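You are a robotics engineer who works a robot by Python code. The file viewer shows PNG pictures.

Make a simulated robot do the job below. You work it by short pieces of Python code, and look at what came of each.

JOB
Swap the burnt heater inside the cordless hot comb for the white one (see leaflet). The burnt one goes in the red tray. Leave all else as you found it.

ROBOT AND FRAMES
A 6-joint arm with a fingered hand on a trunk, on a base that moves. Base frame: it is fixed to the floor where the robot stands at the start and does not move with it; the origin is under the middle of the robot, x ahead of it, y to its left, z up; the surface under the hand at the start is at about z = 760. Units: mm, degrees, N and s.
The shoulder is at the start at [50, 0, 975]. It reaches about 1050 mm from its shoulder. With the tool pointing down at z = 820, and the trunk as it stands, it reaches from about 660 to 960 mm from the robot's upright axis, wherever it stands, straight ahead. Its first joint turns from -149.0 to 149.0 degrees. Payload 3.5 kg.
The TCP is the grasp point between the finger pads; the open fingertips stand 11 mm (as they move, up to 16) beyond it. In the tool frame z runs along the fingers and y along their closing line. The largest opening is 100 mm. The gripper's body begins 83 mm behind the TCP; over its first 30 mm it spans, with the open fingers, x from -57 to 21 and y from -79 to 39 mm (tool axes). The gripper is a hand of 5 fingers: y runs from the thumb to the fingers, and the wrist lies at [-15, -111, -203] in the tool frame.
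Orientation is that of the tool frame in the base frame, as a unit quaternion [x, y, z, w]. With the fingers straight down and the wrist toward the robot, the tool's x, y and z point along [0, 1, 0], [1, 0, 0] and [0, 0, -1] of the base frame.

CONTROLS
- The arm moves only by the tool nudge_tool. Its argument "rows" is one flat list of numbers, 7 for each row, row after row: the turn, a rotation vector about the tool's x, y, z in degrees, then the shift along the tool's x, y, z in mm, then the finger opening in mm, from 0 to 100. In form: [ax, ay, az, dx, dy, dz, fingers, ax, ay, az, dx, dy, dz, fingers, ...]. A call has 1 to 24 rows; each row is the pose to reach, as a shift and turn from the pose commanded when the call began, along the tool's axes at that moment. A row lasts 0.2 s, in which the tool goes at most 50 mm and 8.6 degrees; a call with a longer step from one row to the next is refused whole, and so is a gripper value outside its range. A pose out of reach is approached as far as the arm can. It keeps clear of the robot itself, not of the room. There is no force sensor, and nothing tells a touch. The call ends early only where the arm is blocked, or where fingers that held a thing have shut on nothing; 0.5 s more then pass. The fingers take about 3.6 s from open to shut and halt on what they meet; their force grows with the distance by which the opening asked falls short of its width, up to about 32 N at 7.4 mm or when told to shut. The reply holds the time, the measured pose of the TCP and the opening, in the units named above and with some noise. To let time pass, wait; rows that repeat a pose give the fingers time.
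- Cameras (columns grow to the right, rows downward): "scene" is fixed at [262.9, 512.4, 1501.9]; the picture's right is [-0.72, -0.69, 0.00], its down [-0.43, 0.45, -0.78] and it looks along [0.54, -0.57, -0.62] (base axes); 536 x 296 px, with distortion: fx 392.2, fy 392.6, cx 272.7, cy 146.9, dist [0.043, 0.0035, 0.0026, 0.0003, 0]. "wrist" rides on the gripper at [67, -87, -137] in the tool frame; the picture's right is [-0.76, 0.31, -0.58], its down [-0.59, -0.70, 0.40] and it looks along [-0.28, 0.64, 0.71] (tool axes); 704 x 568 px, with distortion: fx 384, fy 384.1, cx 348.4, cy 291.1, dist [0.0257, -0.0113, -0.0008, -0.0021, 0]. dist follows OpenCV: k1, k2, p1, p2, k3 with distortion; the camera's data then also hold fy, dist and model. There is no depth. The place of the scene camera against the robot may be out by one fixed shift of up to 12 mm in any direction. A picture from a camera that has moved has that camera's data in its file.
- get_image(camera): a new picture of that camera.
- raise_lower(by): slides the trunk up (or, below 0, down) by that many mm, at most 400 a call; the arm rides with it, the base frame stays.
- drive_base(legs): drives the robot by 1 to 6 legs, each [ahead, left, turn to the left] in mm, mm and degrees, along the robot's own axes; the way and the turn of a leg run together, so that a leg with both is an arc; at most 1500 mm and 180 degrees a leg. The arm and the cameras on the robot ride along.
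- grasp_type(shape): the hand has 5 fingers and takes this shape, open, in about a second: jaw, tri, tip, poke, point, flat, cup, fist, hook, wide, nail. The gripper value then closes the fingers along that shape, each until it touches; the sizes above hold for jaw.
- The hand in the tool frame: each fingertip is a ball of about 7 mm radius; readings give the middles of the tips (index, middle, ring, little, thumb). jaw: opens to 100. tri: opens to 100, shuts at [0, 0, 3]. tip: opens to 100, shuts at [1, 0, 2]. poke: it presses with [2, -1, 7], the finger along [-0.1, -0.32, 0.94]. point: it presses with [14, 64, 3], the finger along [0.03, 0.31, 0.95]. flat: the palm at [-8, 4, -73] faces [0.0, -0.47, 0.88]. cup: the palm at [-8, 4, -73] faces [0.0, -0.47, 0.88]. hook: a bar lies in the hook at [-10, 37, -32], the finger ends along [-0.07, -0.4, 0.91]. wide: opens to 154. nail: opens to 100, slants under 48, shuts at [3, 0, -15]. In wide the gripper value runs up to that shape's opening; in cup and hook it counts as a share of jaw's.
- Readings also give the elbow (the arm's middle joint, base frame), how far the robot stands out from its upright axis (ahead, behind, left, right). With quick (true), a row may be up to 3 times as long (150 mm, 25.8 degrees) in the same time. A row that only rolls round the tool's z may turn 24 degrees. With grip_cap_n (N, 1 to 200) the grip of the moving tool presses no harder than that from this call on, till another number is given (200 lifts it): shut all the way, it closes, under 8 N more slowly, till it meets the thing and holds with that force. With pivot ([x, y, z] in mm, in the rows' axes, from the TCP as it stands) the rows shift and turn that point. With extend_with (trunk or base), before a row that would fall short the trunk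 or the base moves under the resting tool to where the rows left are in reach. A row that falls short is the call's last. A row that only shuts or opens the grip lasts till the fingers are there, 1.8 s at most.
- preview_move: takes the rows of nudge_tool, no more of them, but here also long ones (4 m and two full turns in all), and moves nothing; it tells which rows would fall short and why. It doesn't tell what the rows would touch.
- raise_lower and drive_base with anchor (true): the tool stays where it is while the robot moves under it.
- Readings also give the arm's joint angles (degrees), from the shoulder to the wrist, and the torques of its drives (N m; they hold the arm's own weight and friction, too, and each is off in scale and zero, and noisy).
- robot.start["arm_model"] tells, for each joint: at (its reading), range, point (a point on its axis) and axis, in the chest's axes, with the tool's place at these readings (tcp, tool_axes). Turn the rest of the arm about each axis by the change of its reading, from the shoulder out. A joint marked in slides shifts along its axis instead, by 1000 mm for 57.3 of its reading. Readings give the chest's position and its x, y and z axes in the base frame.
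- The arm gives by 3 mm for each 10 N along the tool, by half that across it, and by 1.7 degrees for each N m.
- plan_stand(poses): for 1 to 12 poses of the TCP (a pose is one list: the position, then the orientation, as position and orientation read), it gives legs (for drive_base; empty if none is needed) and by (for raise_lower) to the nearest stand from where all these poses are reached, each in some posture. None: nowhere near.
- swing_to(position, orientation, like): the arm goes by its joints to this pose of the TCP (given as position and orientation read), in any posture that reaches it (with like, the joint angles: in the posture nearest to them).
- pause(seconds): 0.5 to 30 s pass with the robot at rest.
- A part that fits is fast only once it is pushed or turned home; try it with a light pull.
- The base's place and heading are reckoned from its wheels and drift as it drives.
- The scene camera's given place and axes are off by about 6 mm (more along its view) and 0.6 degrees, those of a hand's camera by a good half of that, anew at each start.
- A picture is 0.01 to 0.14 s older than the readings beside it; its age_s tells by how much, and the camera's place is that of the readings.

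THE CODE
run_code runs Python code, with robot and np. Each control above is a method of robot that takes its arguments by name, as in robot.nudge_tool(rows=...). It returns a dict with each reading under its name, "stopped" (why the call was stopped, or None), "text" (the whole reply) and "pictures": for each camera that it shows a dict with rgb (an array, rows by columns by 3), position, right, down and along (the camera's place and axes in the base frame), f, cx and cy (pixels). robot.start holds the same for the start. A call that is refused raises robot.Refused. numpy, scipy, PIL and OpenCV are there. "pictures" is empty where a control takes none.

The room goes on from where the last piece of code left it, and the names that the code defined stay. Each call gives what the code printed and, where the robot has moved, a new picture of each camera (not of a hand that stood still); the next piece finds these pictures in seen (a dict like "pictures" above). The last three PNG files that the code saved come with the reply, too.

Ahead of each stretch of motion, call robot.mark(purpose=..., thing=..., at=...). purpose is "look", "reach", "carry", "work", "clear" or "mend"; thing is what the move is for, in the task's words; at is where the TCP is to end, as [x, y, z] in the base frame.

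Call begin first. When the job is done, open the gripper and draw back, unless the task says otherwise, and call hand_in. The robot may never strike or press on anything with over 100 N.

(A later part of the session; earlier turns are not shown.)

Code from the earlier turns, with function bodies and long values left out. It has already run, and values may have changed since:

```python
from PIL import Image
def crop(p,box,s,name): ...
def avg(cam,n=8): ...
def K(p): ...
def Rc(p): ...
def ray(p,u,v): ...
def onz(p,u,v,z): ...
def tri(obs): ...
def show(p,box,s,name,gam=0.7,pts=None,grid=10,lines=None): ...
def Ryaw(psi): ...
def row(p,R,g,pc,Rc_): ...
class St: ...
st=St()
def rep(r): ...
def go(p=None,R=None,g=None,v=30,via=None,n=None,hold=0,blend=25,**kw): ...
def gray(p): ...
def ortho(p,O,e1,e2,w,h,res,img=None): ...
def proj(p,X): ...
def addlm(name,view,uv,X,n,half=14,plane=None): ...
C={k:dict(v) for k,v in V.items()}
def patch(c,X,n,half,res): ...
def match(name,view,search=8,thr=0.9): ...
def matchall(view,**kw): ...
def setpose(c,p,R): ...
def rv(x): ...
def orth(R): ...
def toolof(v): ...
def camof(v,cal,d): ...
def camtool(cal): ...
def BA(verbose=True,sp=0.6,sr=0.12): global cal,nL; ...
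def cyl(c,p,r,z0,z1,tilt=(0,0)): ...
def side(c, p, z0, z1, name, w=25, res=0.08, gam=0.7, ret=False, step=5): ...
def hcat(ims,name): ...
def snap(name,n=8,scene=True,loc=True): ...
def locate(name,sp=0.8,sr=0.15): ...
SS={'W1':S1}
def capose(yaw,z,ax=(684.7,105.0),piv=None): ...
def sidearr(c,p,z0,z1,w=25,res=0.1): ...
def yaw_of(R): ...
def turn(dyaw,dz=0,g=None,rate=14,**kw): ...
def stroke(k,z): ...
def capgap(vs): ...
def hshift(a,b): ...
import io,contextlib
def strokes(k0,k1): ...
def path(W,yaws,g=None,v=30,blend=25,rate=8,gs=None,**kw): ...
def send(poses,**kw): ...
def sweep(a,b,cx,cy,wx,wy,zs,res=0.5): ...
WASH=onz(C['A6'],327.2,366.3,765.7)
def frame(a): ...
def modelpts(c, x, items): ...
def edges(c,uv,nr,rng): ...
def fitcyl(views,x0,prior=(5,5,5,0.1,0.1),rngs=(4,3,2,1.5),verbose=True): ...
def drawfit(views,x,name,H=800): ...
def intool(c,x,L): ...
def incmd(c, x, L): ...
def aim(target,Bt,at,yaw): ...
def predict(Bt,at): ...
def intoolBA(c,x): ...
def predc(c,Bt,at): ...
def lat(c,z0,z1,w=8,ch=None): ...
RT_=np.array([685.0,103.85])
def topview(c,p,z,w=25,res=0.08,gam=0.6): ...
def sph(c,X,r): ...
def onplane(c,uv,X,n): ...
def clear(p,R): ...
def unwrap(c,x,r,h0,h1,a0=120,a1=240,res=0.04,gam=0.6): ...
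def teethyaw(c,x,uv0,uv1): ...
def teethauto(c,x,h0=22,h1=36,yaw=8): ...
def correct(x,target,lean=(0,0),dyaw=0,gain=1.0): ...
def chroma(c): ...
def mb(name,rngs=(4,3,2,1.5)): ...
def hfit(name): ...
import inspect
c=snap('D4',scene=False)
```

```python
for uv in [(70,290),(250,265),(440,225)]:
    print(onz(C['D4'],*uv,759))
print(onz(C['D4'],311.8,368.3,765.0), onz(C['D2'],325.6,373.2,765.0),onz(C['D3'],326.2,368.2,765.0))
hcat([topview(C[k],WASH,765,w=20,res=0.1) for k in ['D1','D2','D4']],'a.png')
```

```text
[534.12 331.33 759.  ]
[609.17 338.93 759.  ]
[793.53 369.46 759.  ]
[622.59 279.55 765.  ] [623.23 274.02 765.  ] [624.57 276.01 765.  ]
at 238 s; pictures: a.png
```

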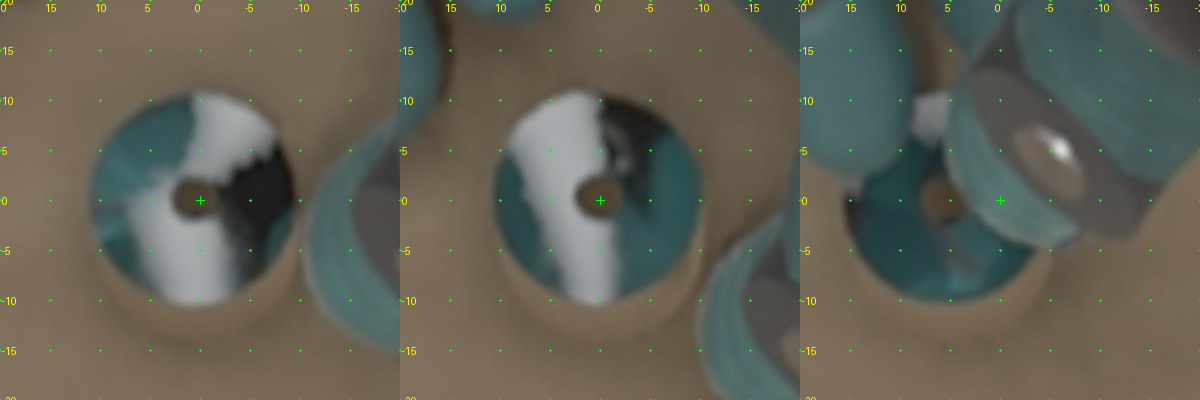

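```python
WASH=(623.5,279.7)
robot.mark(purpose='mend',thing='washer',at=[625,278,764])
r=robot.grasp_type(shape='nail'); rep(r); st.g=100
R=Ryaw(45); p=np.r_[WASH,781]-R@np.array([2.5,0,0])-[0.8,0.3,0]
go(p,R,g=32,n=4)
go(g=32,n=1)
c=snap('D5',scene=False)
show(c,(260,250,460,460),4,'a.png')
```

```text
t 238.8 stopped None cmd [621.7 273.3 784.1] meas [621.7 273.3 784.2] d [0.  0.  0.1] drot [0. 0. 0.] w 85.4
  tips [[1.0, 54.0, 0.1], [-9.2, -11.9, -30.3], [-23.9, -16.7, -41.1], [-34.9, -16.3, -49.4], [0.6, -54.5, 3.7]] 
  q [-20.1, 67.5, 0.0, 5.8, 25.5, -35.7, -41.5] tq [1.52, 16.98, 0.9, -9.44, 0.06, 0.81, 0.09] chest [-0.5, 1.0, 1207.8]
t 240.2 stopped None cmd [624.47 277.63 781.  ] meas [624.2 278.  779.9] d [-0.27  0.37 -1.1 ] drot [-0.19 -0.17 -0.13] w 46.6
  tips [[1.1, 29.7, -12.2], [-9.0, -11.9, -31.4], [-23.9, -16.7, -41.1], [-33.0, -15.7, -49.2], [1.1, -27.8, -14.0]] 
  q [-20.5, 67.3, 0.0, 6.0, 25.3, -35.4, -41.0] tq [1.54, 17.23, 1.29, -9.84, 0.16, 0.73, 0.05] chest [-0.5, 1.0, 1207.8]
t 241.2 stopped None cmd [624.47 277.63 781.  ] meas [624.2 277.9 779.9] d [-0.27  0.27 -1.1 ] drot [-0.19 -0.17 -0.13] w 32.4
  tips [[2.1, 23.4, -14.4], [-8.8, -11.8, -33.9], [-24.9, -17.4, -41.3], [-33.0, -15.7, -49.2], [2.4, -23.1, -15.3]] 
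  q [-20.5, 67.3, 0.0, 6.0, 25.3, -35.4, -41.0] tq [1.77, 16.81, 1.24, -9.24, 0.03, 0.71, 0.07] chest [-0.5, 1.0, 1207.8]
D5 3 marks rms 0.05 dv [ 0.12  0.75 -0.07  0.04 -0.01  0.06] tool [624.5  278.63 779.77] tool-cmd [ 0.03  1.   -1.23] [-0.17 -0.11 -0.14]
at 241 s; pictures: scene, wrist, a.png
```

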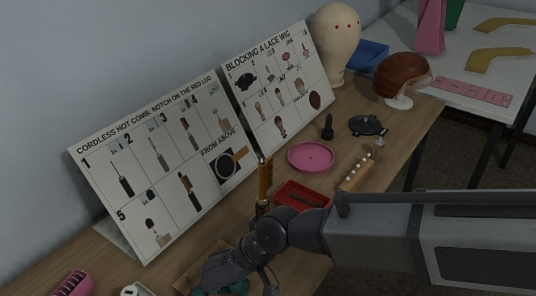

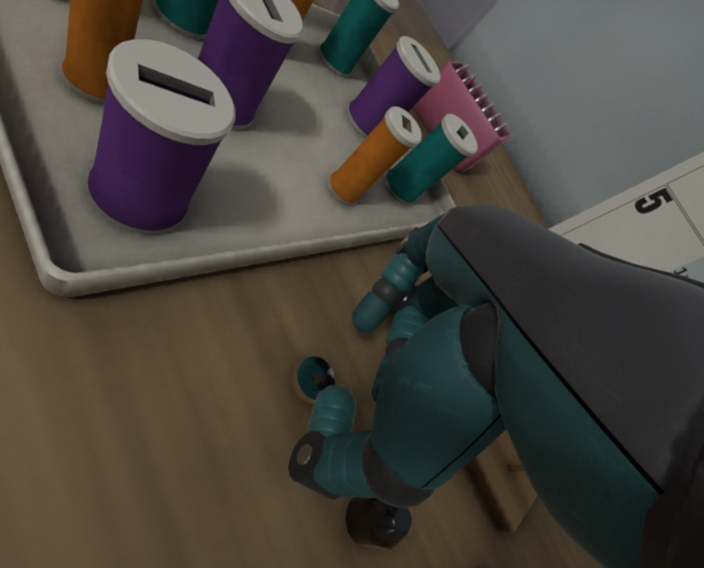

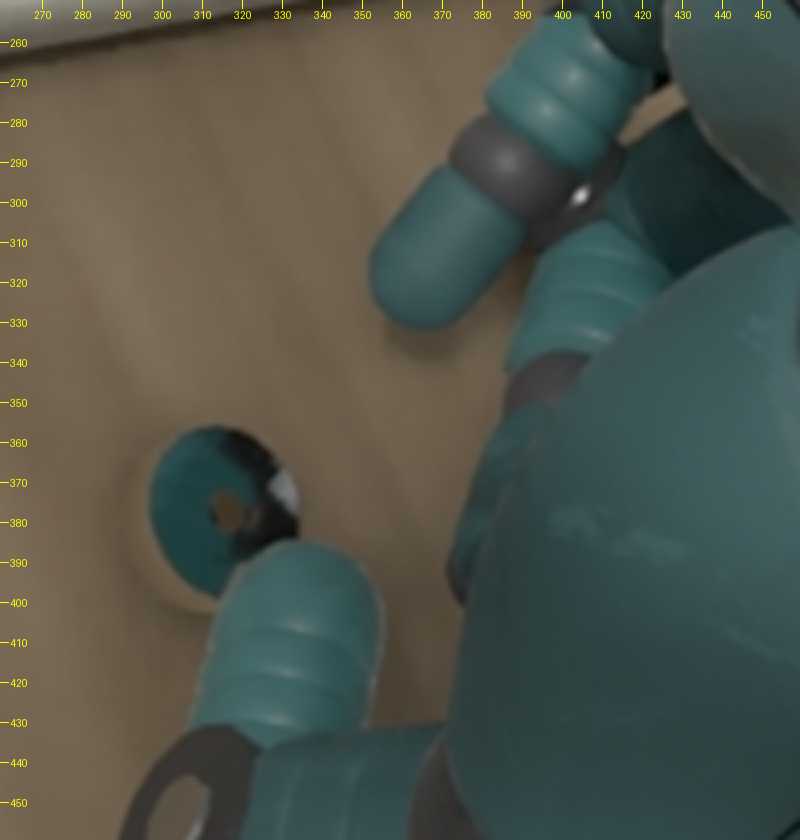

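```python
c=C['D5']
def intool(c,P): return c['tR'].T@(np.array(P)-c['tp'])
for z in (763.7,765):
    P=onz(c,315.8,377.6,z); print(P,intool(c,P))
def raytool(c,u,v): return c['tR'].T@(c['position']-c['tp']), c['tR'].T@ray(c,u,v)
for uv in [(365.8,317.5),(336.5,403.5)]:
    o,d=raytool(c,*uv)
    for z in (-15,-13,-12): print(uv,o+d*(z-o[2])/d[2])
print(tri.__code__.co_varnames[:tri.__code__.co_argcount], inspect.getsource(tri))
hcat([topview(C[k],WASH,763.7,w=20,res=0.1) for k in ['D4','D5']],'a.png')
```

```text
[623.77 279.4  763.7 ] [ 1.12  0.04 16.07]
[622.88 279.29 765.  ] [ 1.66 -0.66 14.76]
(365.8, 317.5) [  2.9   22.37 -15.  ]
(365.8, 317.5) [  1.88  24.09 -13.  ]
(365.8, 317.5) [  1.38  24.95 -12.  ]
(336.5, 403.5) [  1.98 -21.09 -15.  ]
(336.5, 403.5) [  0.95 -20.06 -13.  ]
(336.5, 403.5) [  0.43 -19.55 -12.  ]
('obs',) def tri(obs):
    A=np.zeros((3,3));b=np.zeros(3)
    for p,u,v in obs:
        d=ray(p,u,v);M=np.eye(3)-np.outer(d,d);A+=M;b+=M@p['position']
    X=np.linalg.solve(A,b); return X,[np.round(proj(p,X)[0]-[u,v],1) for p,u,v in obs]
at 241 s; pictures: a.png
```

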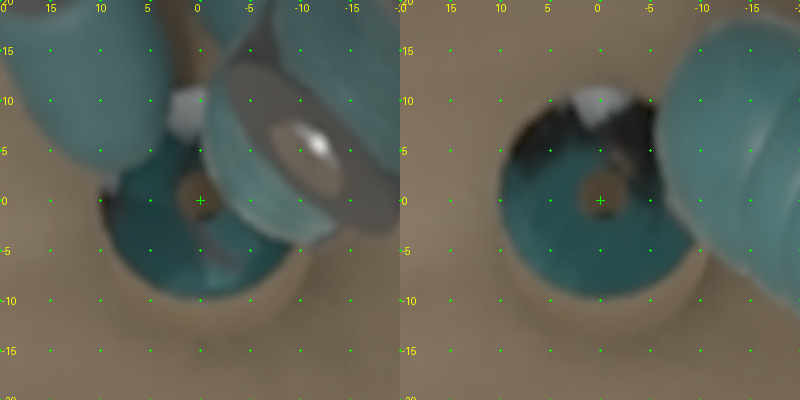

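```python
go(st.p+[-0.3,-1.0,-23.5],v=8)
c=snap('D6',scene=False)
show(c,(280,250,480,460),4,'a.png')
print(intool(c,[623.8,279.4,763.7]))
```

```text
t 242.6 stopped None cmd [624.17 276.63 757.5 ] meas [623.5 276.2 756.1] d [-0.67 -0.43 -1.4 ] drot [-0.19 -0.17 -0.13] w 31.6
  tips [[2.1, 23.4, -14.4], [-9.5, -10.9, -32.2], [-24.9, -17.4, -41.3], [-33.0, -15.7, -49.2], [2.0, -23.8, -14.8]] 
  q [-20.3, 65.2, 0.0, 6.6, 26.8, -33.6, -43.0] tq [1.16, 16.76, 1.2, -10.22, 0.03, 0.77, 0.14] chest [-0.5, 0.9, 1207.8]
D6 2 marks rms 0.10 dv [ 0.05  1.13 -0.52  0.07  0.06 -0.04] tool [623.95 276.15 756.6 ] tool-cmd [-0.22 -0.48 -0.9 ] [-0.12 -0.13 -0.24]
[ 2.39  2.19 -7.11]
at 243 s; pictures: scene, wrist, a.png
```

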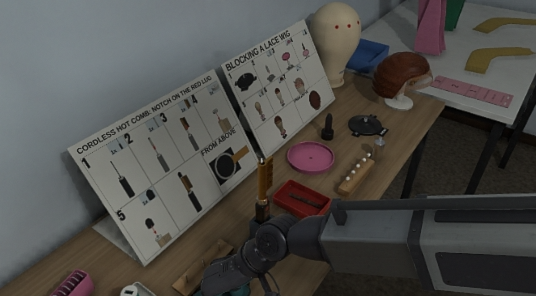

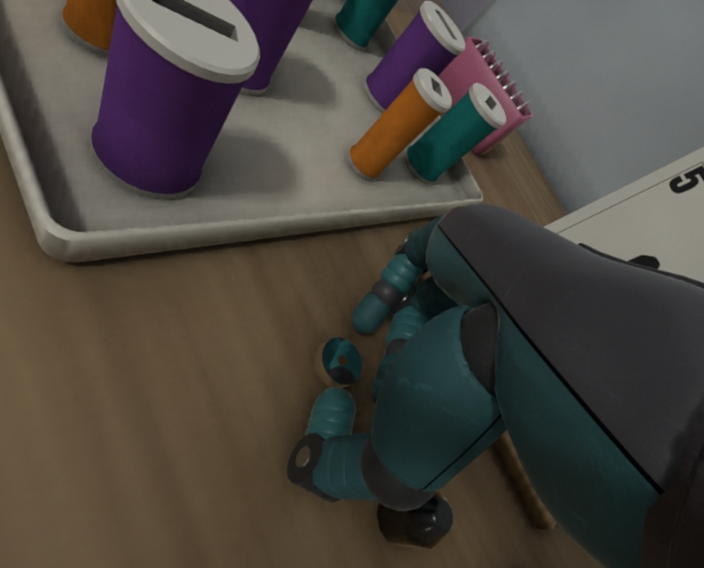

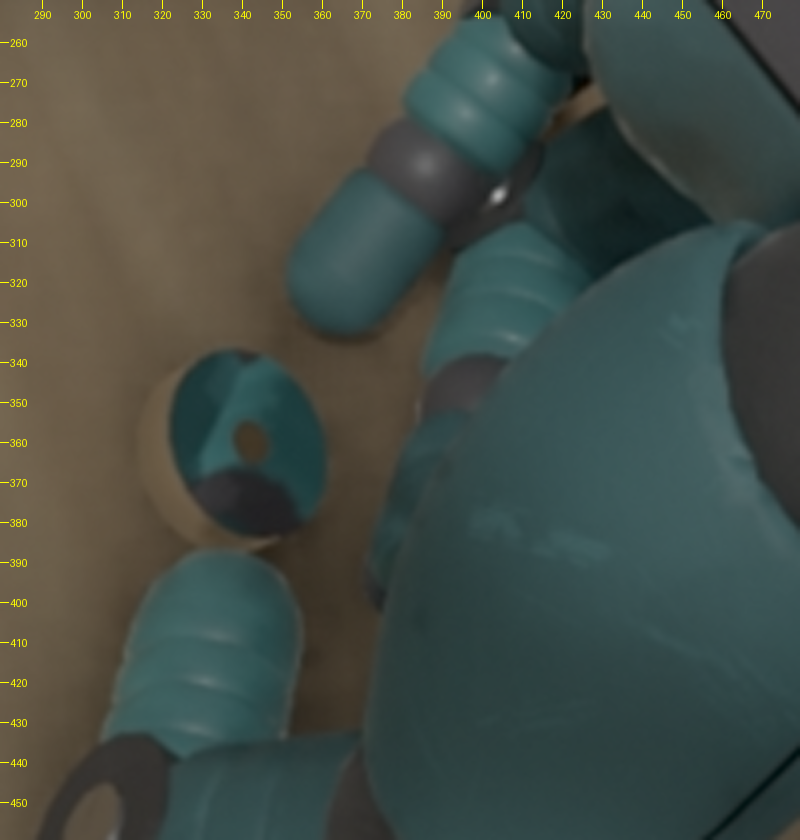

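```python
go(st.p+[0.5,0.5,-3.5],n=2)
c=snap('D7',scene=False)
show(c,(280,250,480,460),4,'a.png')
print(intool(c,[623.8,279.4,763.7]))
```

```text
t 243.2 stopped None cmd [624.67 277.13 754.  ] meas [625.7 276.7 753.5] d [ 1.03 -0.43 -0.5 ] drot [-0.09 -0.21 -0.13] w 32.0
  tips [[1.8, 22.6, -14.7], [-9.5, -10.9, -32.2], [-24.9, -17.4, -41.3], [-33.0, -15.7, -49.2], [2.0, -23.8, -14.8]] 
  q [-20.3, 65.0, 0.0, 6.7, 26.9, -33.4, -43.1] tq [1.47, 15.64, 1.84, -10.43, 0.11, 0.69, 0.01] chest [-0.6, 0.8, 1207.9]
D7 2 marks rms 0.06 dv [ 0.45  0.27  0.7   0.17 -0.01 -0.08] tool [624.46 277.15 754.44] tool-cmd [-0.21  0.02  0.44] [-0.04 -0.17 -0.27]
[ 2.04  1.13 -9.26]
at 243 s; pictures: scene, wrist, a.png
```

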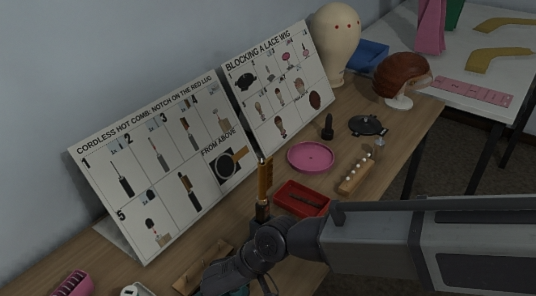

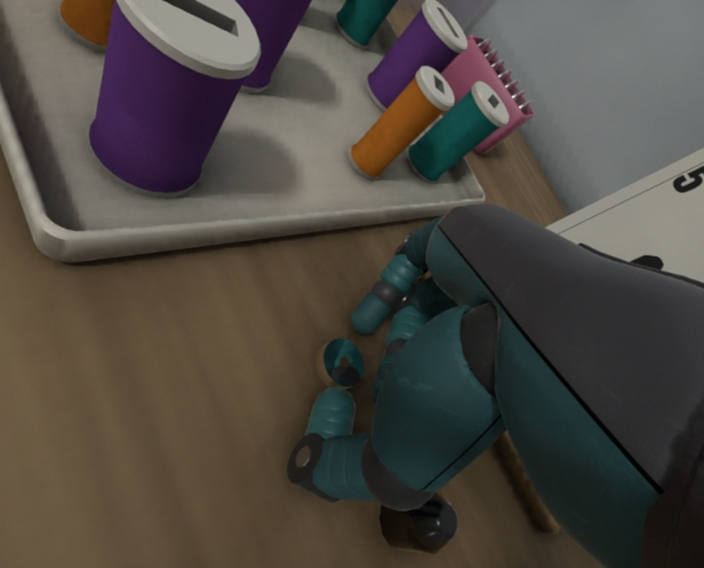

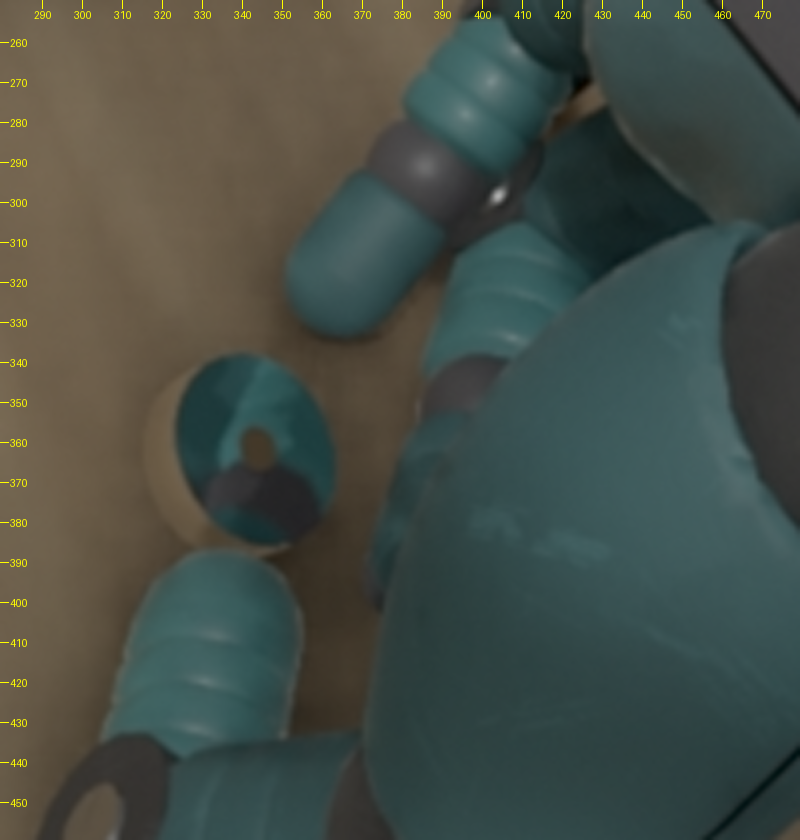

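```python
p=st.p+[0,0,-1.0]
send([(p,st.R,32),(p,st.R,0)],grip_cap_n=5)
c=snap('D8',scene=False)
show(c,(280,250,480,460),4,'a.png')
```

```text
t 245.1 stopped None cmd [624.67 277.13 753.  ] meas [623.7 276.6 754.4] d [-0.97 -0.53  1.4 ] drot [-0.09 -0.21 -0.13] w 14.7
  tips [[4.1, 14.0, -15.5], [-7.6, -15.2, -39.0], [-23.7, -18.2, -45.3], [-31.3, -17.6, -54.7], [3.3, -16.1, -15.0]] 
  q [-20.3, 65.0, 0.0, 6.7, 27.0, -33.4, -43.1] tq [1.23, 14.46, 1.68, -8.53, -0.16, 0.3, 0.11] chest [-0.8, 0.7, 1207.9]
D8 2 marks rms 0.11 dv [ 0.14  0.79 -1.05  0.05  0.1  -0.07] tool [624.34 276.64 753.98] tool-cmd [-0.33 -0.49  0.98] [-0.08 -0.14 -0.23]
at 245 s; pictures: scene, wrist, a.png
```

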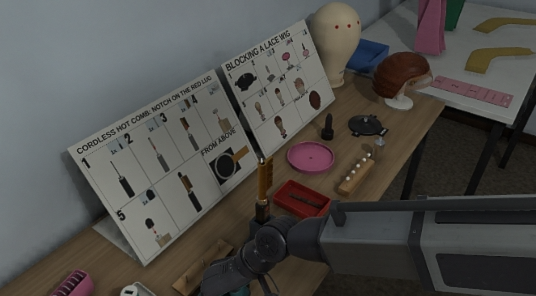

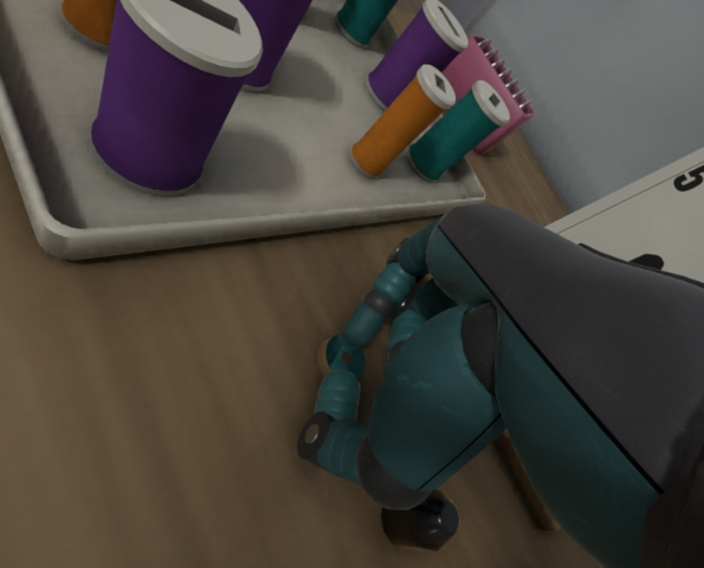

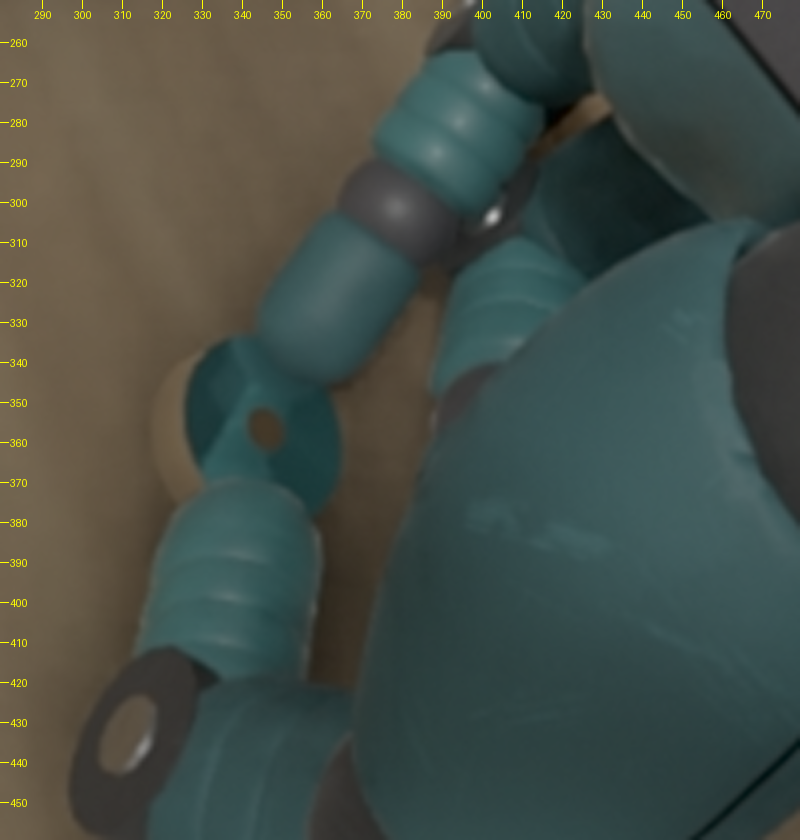

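```python
robot.mark(purpose='carry',thing='washer',at=[685,103,996])
try:
    send([(st.p+[0,0,8],st.R,0),(st.p+[0,0,16],st.R,0)])
except RuntimeError as e:
    st.p=st.pm.copy(); st.R=st.Rm.copy()
c=snap('D9',scene=False)
show(c,(280,250,480,460),4,'a.png')
```

```text
t 246.0 stopped None cmd [624.67 277.13 769.  ] meas [625.1 277.4 766.8] d [ 0.43  0.27 -2.2 ] drot [-0.19 -0.17 -0.13] w 11.2
  tips [[2.9, 13.0, -14.0], [-7.5, -14.5, -46.8], [-23.3, -19.2, -51.7], [-32.3, -16.9, -60.3], [2.8, -14.7, -15.3]] 
  q [-20.3, 66.2, 0.0, 6.3, 26.1, -34.5, -42.1] tq [1.96, 16.76, 1.04, -9.39, 0.03, 0.82, 0.12] chest [-0.5, 1.0, 1207.8]
D9 3 marks rms 0.05 dv [-0.6  -0.17  0.19  0.15 -0.04  0.07] tool [625.49 277.25 767.36] tool-cmd [ 0.82  0.12 -1.64] [-0.08 -0.15 -0.02]
at 246 s; pictures: scene, wrist, a.png
```

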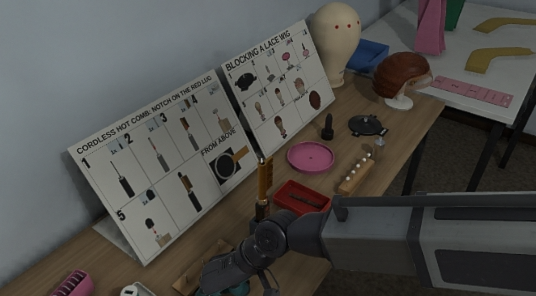

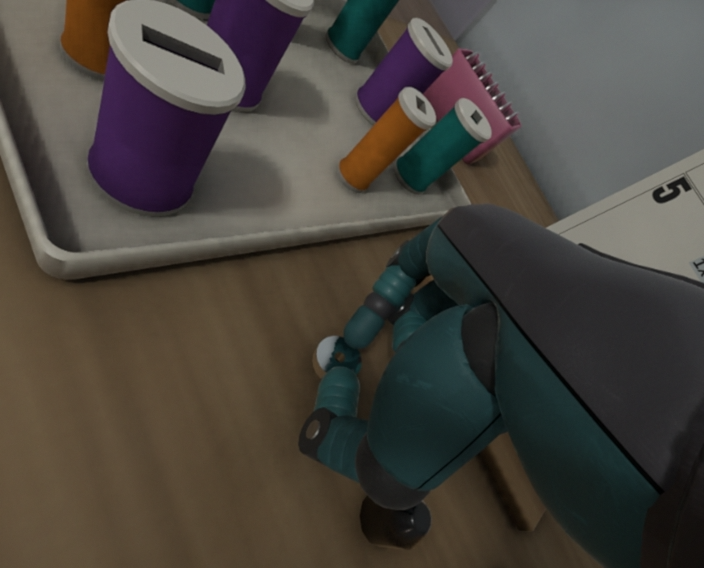

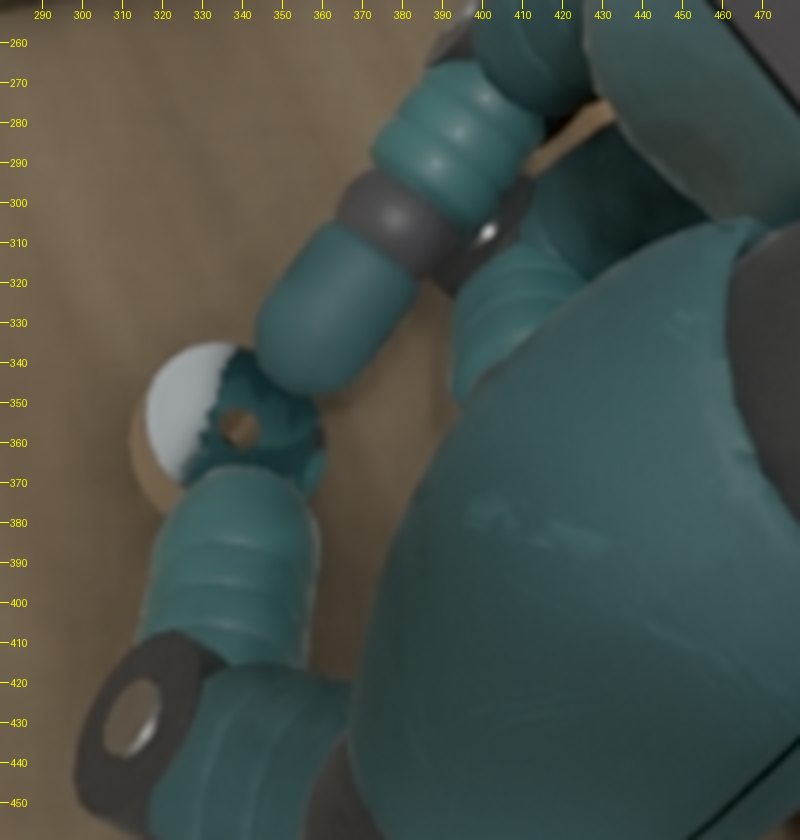

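```python
r=robot.pause(seconds=1.5); rep(r)
c=snap('D10',scene=False)
def crop(c,b,s,gam=0.6):
    f=io.BytesIO(); f.name='x.png'; show(c,b,s,f,gam=gam); return Image.open(f)
hcat([crop(C[k],(300,315,380,400),6) for k in ['D8','D9','D10']],'a.png')
```

```text
t 247.5 stopped None cmd [624.67 277.13 769.  ] meas [625.2 277.2 766.6] d [ 0.53  0.07 -2.4 ] drot [-0.19 -0.17 -0.13] w 10.7
  tips [[3.4, 13.6, -14.0], [-7.5, -14.5, -46.8], [-22.2, -19.9, -53.0], [-31.7, -16.6, -60.8], [2.8, -14.7, -15.3]] 
  q [-20.3, 66.2, 0.0, 6.3, 26.1, -34.5, -42.1] tq [1.76, 16.77, 1.46, -9.01, 0.13, 0.74, 0.02] chest [-0.5, 1.0, 1207.8]
D10 3 marks rms 0.05 dv [-0.47 -0.13  0.11  0.14 -0.03  0.04] tool [625.74 277.18 767.08] tool-cmd [ 1.07  0.04 -1.92] [-0.08 -0.16 -0.07]
at 247 s; pictures: scene, wrist, a.png
```

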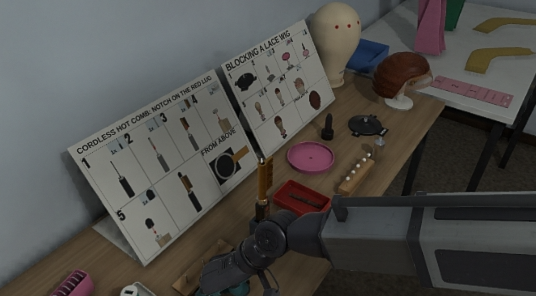

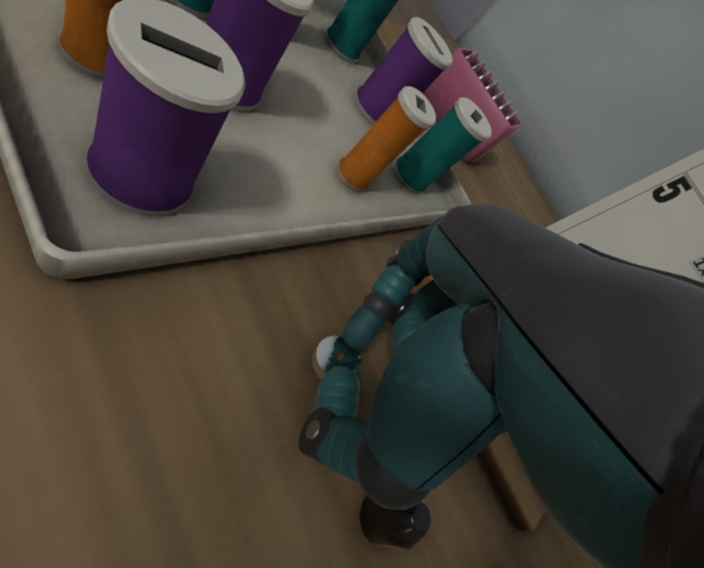

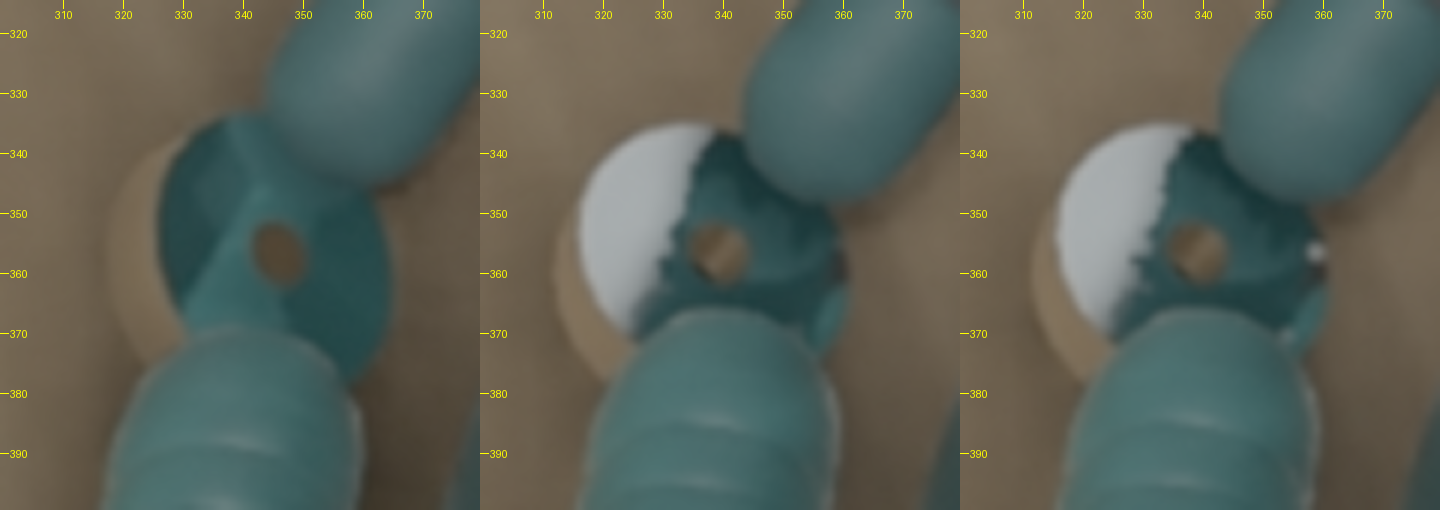

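```python
RW=10.3
def fitw(c,x0,items,prior=(5,5,5,.5,.5),rngs=(5,3,2,1.5)):
    x=fitcyl([(c,items)],x0,prior=prior,rngs=rngs); a=np.array([x[3],x[4],1.]); a/=np.linalg.norm(a)
    print('   in tool',intool(c,x[:3]),c['tR'].T@a); return x
it7=[('arc',RW,0,-180,175),('arc',2.4,0,-180,170)]
x7=fitw(C['D7'],[623.8,279.4,763.7,0,0],it7)
it=[('arc',RW,0,-130,5),('arc',RW,0,100,160),('arc',2.4,0,-180,170)]
c=C['D10']; o,d=raytool(c,339,356.8); P=c['tp']+c['tR']@(o+d*(-8.3-o[2])/d[2]); a=c['tR']@np.array([0.37,0,-0.93])
x10=fitw(c,[*P,a[0]/a[2],a[1]/a[2]],it)
drawfit([(C['D7'],it7)],x7,'a.png',H=500); drawfit([(c,it+[('arc',RW,-5,-80,10)])],x10,'b.png',H=500)
```

```text
   res [(0.02, 0.15), (-0.25, 0.11)]
   bottom [620.94 278.75 765.88] lean deg [-0.23  0.16]
   in tool [  3.58  -1.36 -11.46] [ 0.  0. -1.]
   res [(0.07, 0.15), (-0.1, 0.53), (-0.32, 0.31)]
   bottom [621.95 281.62 776.55] lean deg [-8.18 14.25]
   in tool [ 5.79  0.47 -9.48] [ 0.27  0.08 -0.96]
at 247 s; pictures: a.png, b.png
```

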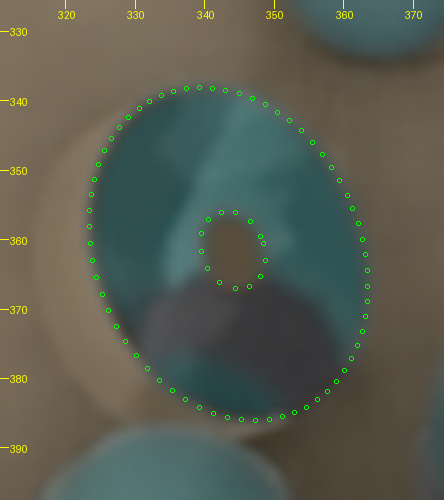

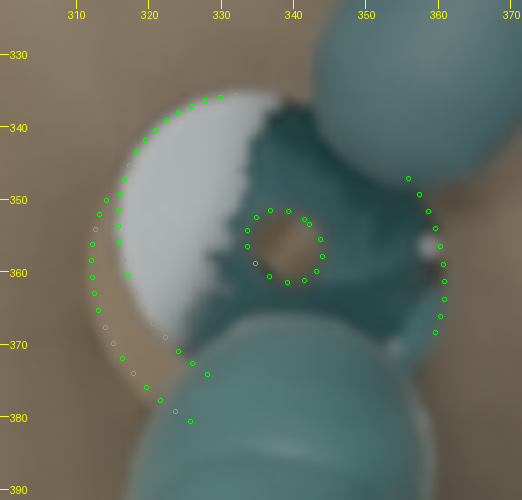

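```python
RW=10.5
itw=[('arc',RW,0,-130,-5),('arc',RW,0,105,160),('arc',2.35,0,-180,170),('arc',RW,-5,-70,-10)]
x10=fitw(C['D10'],x10,itw)
def intoolW(c,x):
    a=np.array([x[3],x[4],1.]); a/=np.linalg.norm(a); return intool(c,x[:3]),c['tR'].T@a
Wt,wa=intoolW(C['D10'],x10)
p,R,tv=aim([RT_[0]-0.8,RT_[1]-0.5,1012.8+5+25],Wt,wa,45); print(p,tv)
try:
    path([[625,277,860],[640,200,1045],[p[0],p[1],1045],p],[45,45,45,45],v=22,blend=40,tilt=tv)
except RuntimeError as e:
    print(e); st.p=st.pm.copy(); st.R=st.Rm.copy()
c=snap('D11')
def mw(name,rngs=(4,3,2,1.5)):
    c=C[name]; return fitw(c,predc(c,Wt,wa),itw,rngs=rngs)
x=mw('D11'); drawfit([(c,itw)],x,'b.png',H=500)
hcat([side(c,RT_[:2],985,1065,None,w=22,res=0.1,ret=True,step=5),side(SS['D11'],RT_[:2],985,1065,None,w=22,res=0.1,ret=True,step=5)],'a.png')
```

```text
res [(-0.09, 0.14), (-0.09, 0.13), (-0.35, 0.43), (0.36, 0.44)]
   bottom [622.27 281.53 776.12] lean deg [-6.53 13.38]
   in tool [ 5.51  0.62 -9.05] [ 0.24  0.08 -0.97]
[ 686.6   101.24 1032.68] [13.23  6.28 -0.  ]
t 252.1 stopped None cmd [ 686.6   101.24 1032.68] meas [ 685.7  101.3 1030.2] d [-0.9   0.06 -2.48] drot [-0.29  0.07 -0.14] w 10.9
  tips [[3.6, 13.1, -15.5], [-7.5, -14.5, -46.8], [-22.2, -19.9, -53.0], [-31.7, -16.6, -60.8], [2.1, -14.1, -14.4]] 
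  q [3.2, 90.6, 0.0, 6.4, 40.2, -72.5, -49.6] tq [1.16, 19.19, 0.91, 1.11, 0.33, 0.52, 0.1] chest [-0.3, 1.1, 1207.9]
D11 17 marks rms 0.04 dv [ 0.03 -0.59  0.16  0.05 -0.02 -0.06] tool [ 686.86  100.65 1030.36] tool-cmd [ 0.26 -0.59 -2.33] [-0.34  0.15 -0.13]
   res [(-0.34, 1.01), (-0.62, 1.22), (0.2, 0.75), (0.58, 0.32)]
   bottom [ 701.18  111.85 1014.61] lean deg [-33.34 -19.39]
   in tool [-5.97 16.77 16.16] [ 0.36 -0.51 -0.78]
at 252 s; pictures: scene, wrist, b.png, a.png
```

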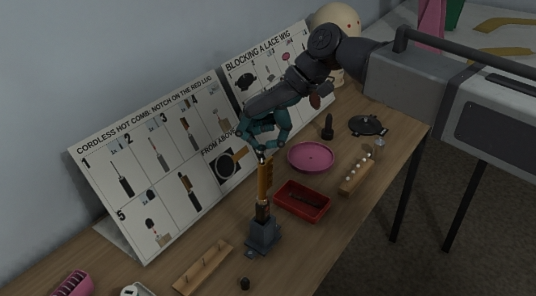

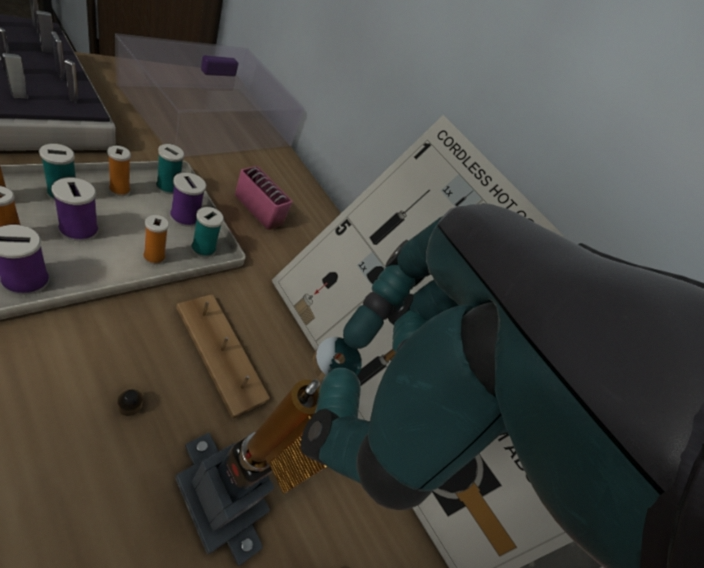

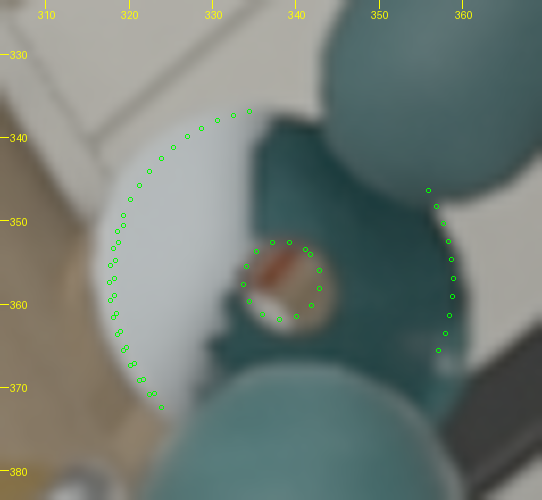

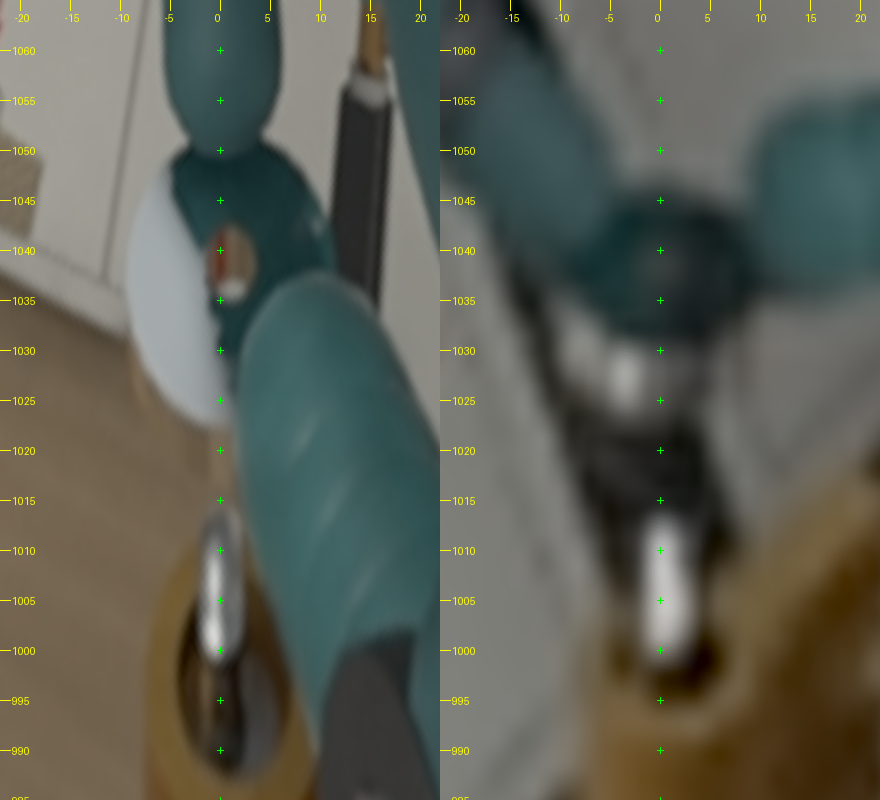

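```python
def predw(c):
    P=c['tp']+c['tR']@Wt; a=c['tR']@wa; return np.r_[P,a[0]/a[2],a[1]/a[2]]
itw=[('arc',RW,0,-75,-5),('arc',RW,0,105,160),('arc',RW,0,-152,-140),('arc',2.55,0,-180,170)]
def mw(name,rngs=(3,2,1.5,1.5),prior=(1,1,1,.05,.05)):
    c=C[name]; return fitw(c,predw(c),itw,prior=prior,rngs=rngs)
x0=mw('D10')
x=mw('D11'); c=C['D11']
sw=[('arc',RW,0,-180,170),('arc',RW,-5,-90,90),('arc',2.5,0,-180,170)]
drawfit([(c,itw+[('arc',RW,-5,-70,0),('arc',2.5,-5,100,260)]),(SS['D11'],sw)],x,'b.png',H=600)
ri=[('side',2,-11,-1.5,1),('side',2,-11,-1.5,-1)]
xr=fitcyl([(chroma(c),ri)],[684.8,103.7,1012.8,0,0],prior=(.5,.5,.01,.01,.01),rngs=(2,1.5))
hcat([side(c,RT_[:2],990,1020,None,w=8,res=0.04,ret=True,step=5),side(SS['D11'],RT_[:2],990,1020,None,w=8,res=0.04,ret=True,step=5),side(SS['A7'],RT_[:2],990,1020,None,w=8,res=0.04,ret=True,step=5)],'a.png')
print(c['position'])
```

```text
   res [(-0.0, 0.18), (-0.04, 0.15), (-0.02, 0.78), (-0.66, 0.38)]
   bottom [622.84 281.7  775.41] lean deg [-6.68 14.3 ]
   in tool [ 5.23  1.15 -8.34] [ 0.25  0.09 -0.96]
   res [(0.02, 0.22), (-0.02, 0.22), (-0.08, 0.06), (-0.13, 0.35)]
   bottom [ 685.01  102.69 1039.32] lean deg [-2.36 -0.44]
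   in tool [ 4.78  0.81 -8.02] [ 0.26  0.04 -0.96]
   res [(0.39, 0.6), (-0.38, 0.61)]
   bottom [ 684.72  103.71 1012.8 ] lean deg [-0.05  0.13]
[ 596.21   55.7  1174.14]
at 252 s; pictures: b.png, a.png
```

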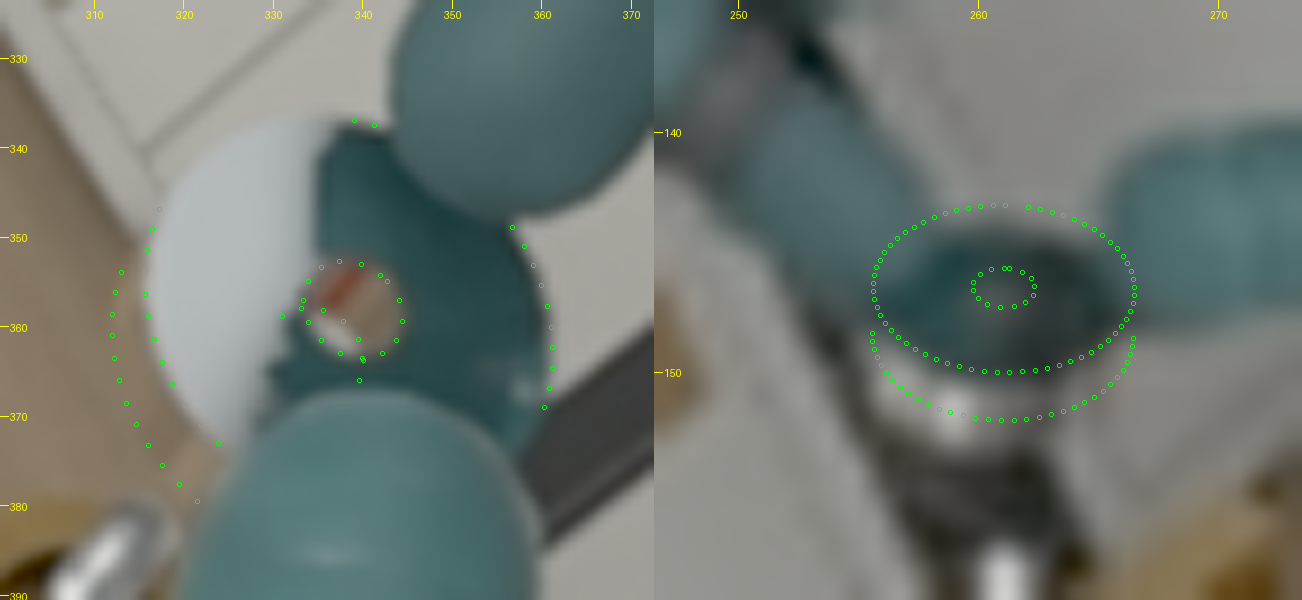

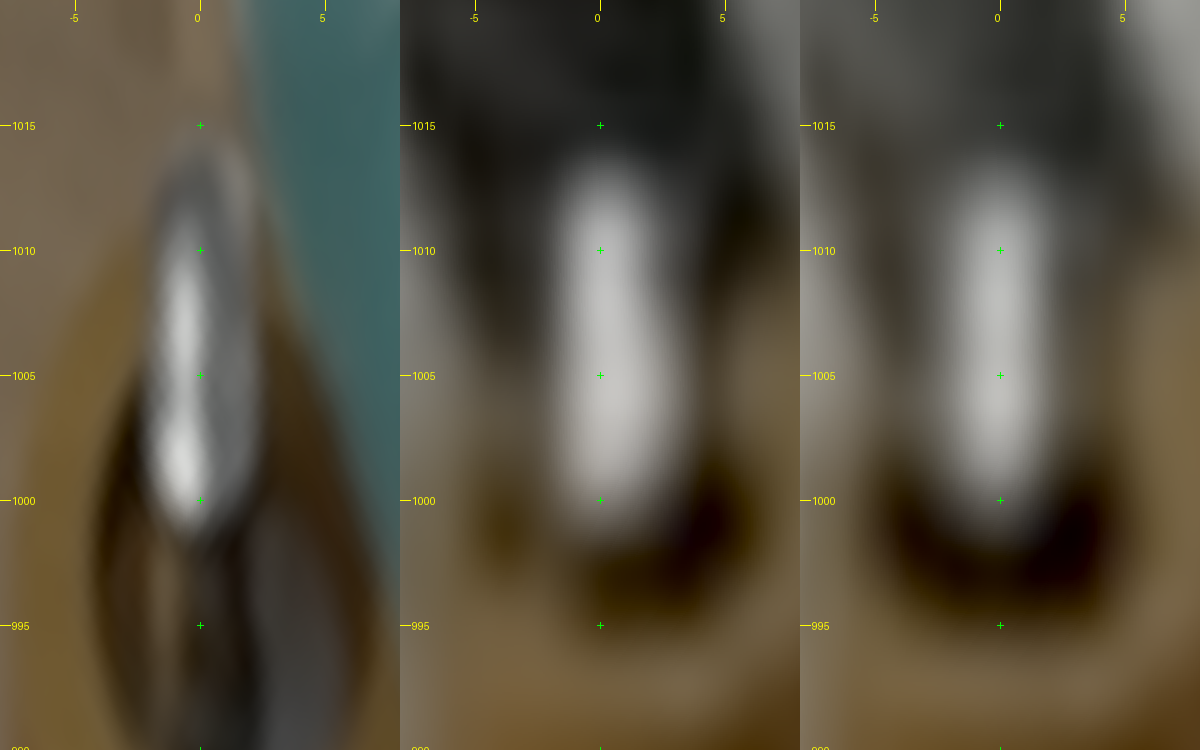

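```python
hcat([crop(C['A1'],(300,320,380,400),6),side(SS['A1'],RT_[:2],985,1025,None,w=20,res=0.08,ret=True),side(SS['D11'],RT_[:2],1019,1059,None,w=20,res=0.08,ret=True)],'a.png')
print([k for k in SS])
hcat([side(SS[k],RT_[:2],985,1025,None,w=20,res=0.08,ret=True) for k in ['P2','P4'] if k in SS],'c.png')
for k,P in [('D1',(624,274)),('D2',(624,274)),('D5',(623.8,279.4)),('D6',(623.8,279.4)),('D7',(623.8,279.4))]:
    c=C[k]; its=[('arc',RW,0,-180,-10),('arc',RW,0,90,175)]
    x=fitcyl([(c,its)],[*P,763.7,0,0],prior=(50,50,50,.001,.001),verbose=False)
    o=[]
    for t in (4.5,5,5.5,6):
        uv,nr,I=modelpts(c,x,[('arc',RW,-t,-60,20)]); e,amp=edges(c,uv,nr,2); o.append(round(float(np.median(((e-uv)*nr).sum(1))),2))
    print(k,x[:3],o)
```

```text
['W1', 'W2', 'W3', 'W4', 'W5', 'W6', 'W7', 'W8', 'W9', 'W10', 'W11', 'W12', 'W13', 'W14', 'W15', 'W16', 'W17', 'W18', 'W19', 'W20', 'W21', 'W22', 'U4a', 'U4b', 'U5a', 'U5b', 'U6a', 'U6b', 'U7a', 'U7b', 'U8a', 'U8b', 'P1', 'P2', 'P3', 'P4', 'A1', 'A2', 'A3', 'A4', 'A5', 'A6', 'A7', 'B1', 'B2', 'B3', 'B4', 'B5', 'B6', 'B7', 'B8', 'H1', 'H2', 'H3', 'H4', 'H5', 'H6', 'H7', 'H8', 'H9', 'H10', 'N1', 'N2', 'N3', 'N4', 'N5', 'N6', 'N7', 'N8', 'N9', 'N10', 'N11', 'C1', 'C2', 'C3', 'C4', 'C5', 'C6', 'C7', 'C8', 'C9', 'C10', 'C11', 'C12', 'C13', 'C14', 'D1', 'D11']
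D1 [624.35 274.71 763.28] [0.93, 0.55, 0.19, -0.23]
D2 [624.41 274.35 763.54] [1.59, 1.05, 0.51, 0.03]
D5 [642.09 283.8  736.97] [-2.39, -2.66, -2.89, -3.05]
D6 [623.19 279.02 763.7 ] [2.15, 1.52, 0.88, 0.23]
D7 [622.47 278.92 764.  ] [2.18, 1.49, 0.87, 0.23]
at 252 s; pictures: a.png, c.png
```

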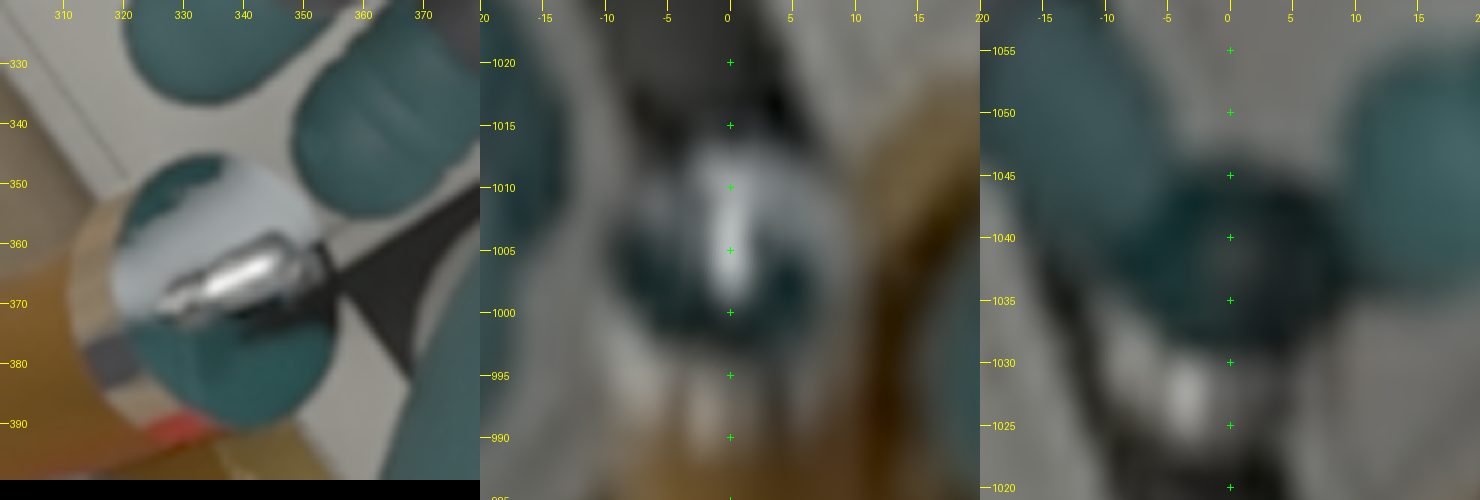

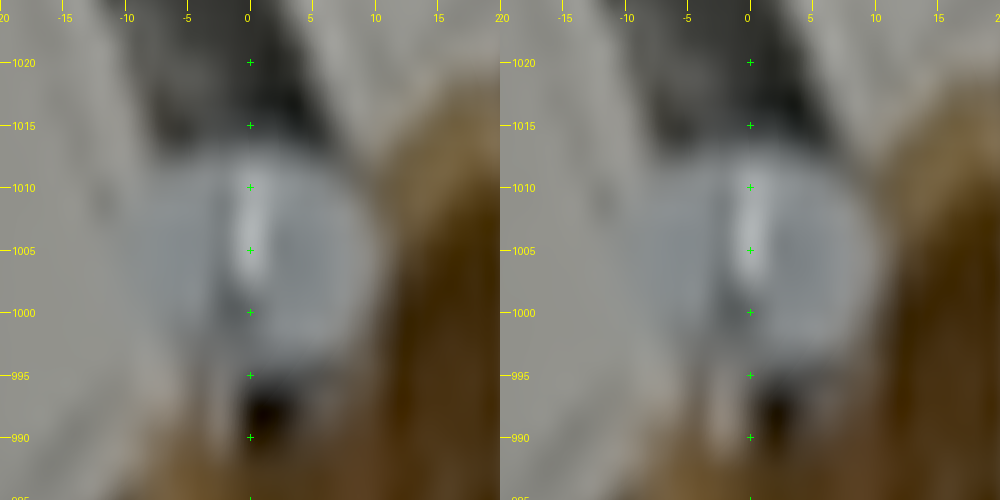

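```python
c=C['D8']; its=[('arc',RW,0,-130,-15),('arc',RW,0,100,160),('arc',2.4,0,-180,170)]
P=onz(c,345.8,356.8,764.8); x8=fitw(c,[*P,0,0],its,prior=(3,3,.01,.001,.001))
c=C['A1']; its=[('arc',RW,0,-120,130)]
P=onz(c,337.2,368,1004.3); xa=fitw(c,[*P,0,0],its,prior=(9,9,9,.001,.001),rngs=(3,2,1.5)); xa=fitw(c,[*P,0,0],its,prior=(9,9,.01,.001,.001),rngs=(3,2,1.5))
c=C['D11']; d=x[:3]-c['position']; d/=np.linalg.norm(d[:2])
for s in (0,0.5,1,1.5,2): print(s-0.55,x[:3]+s*d,intool(c,x[:3]+s*d))
```

```text
res [(-0.17, 0.26), (-0.27, 0.07), (-0.15, 0.1)]
   bottom [623.13 280.03 764.8 ] lean deg [ 0.02 -0.01]
   in tool [  3.23   1.54 -10.83] [-0.  0. -1.]
   res [(-0.02, 0.16)]
   bottom [ 687.    103.49 1002.67] lean deg [-0. -0.]
   in tool [-0.91  2.58  1.42] [-0. -0. -1.]
   res [(-0.17, 0.21)]
   bottom [ 685.86  103.64 1004.3 ] lean deg [ 0.01 -0.01]
   in tool [-0.21  1.67 -0.2 ] [-0. -0. -1.]
-0.55 [622.47 278.92 764.  ] [103.39  57.16 304.82]
-0.050000000000000044 [622.53 279.42 763.08] [103.47  57.47 305.81]
0.44999999999999996 [622.59 279.91 762.17] [103.55  57.79 306.8 ]
0.95 [622.65 280.41 761.26] [103.64  58.1  307.78]
1.45 [622.7  280.91 760.35] [103.72  58.42 308.77]
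at 252 s; pictures: none, as the robot has not moved
```

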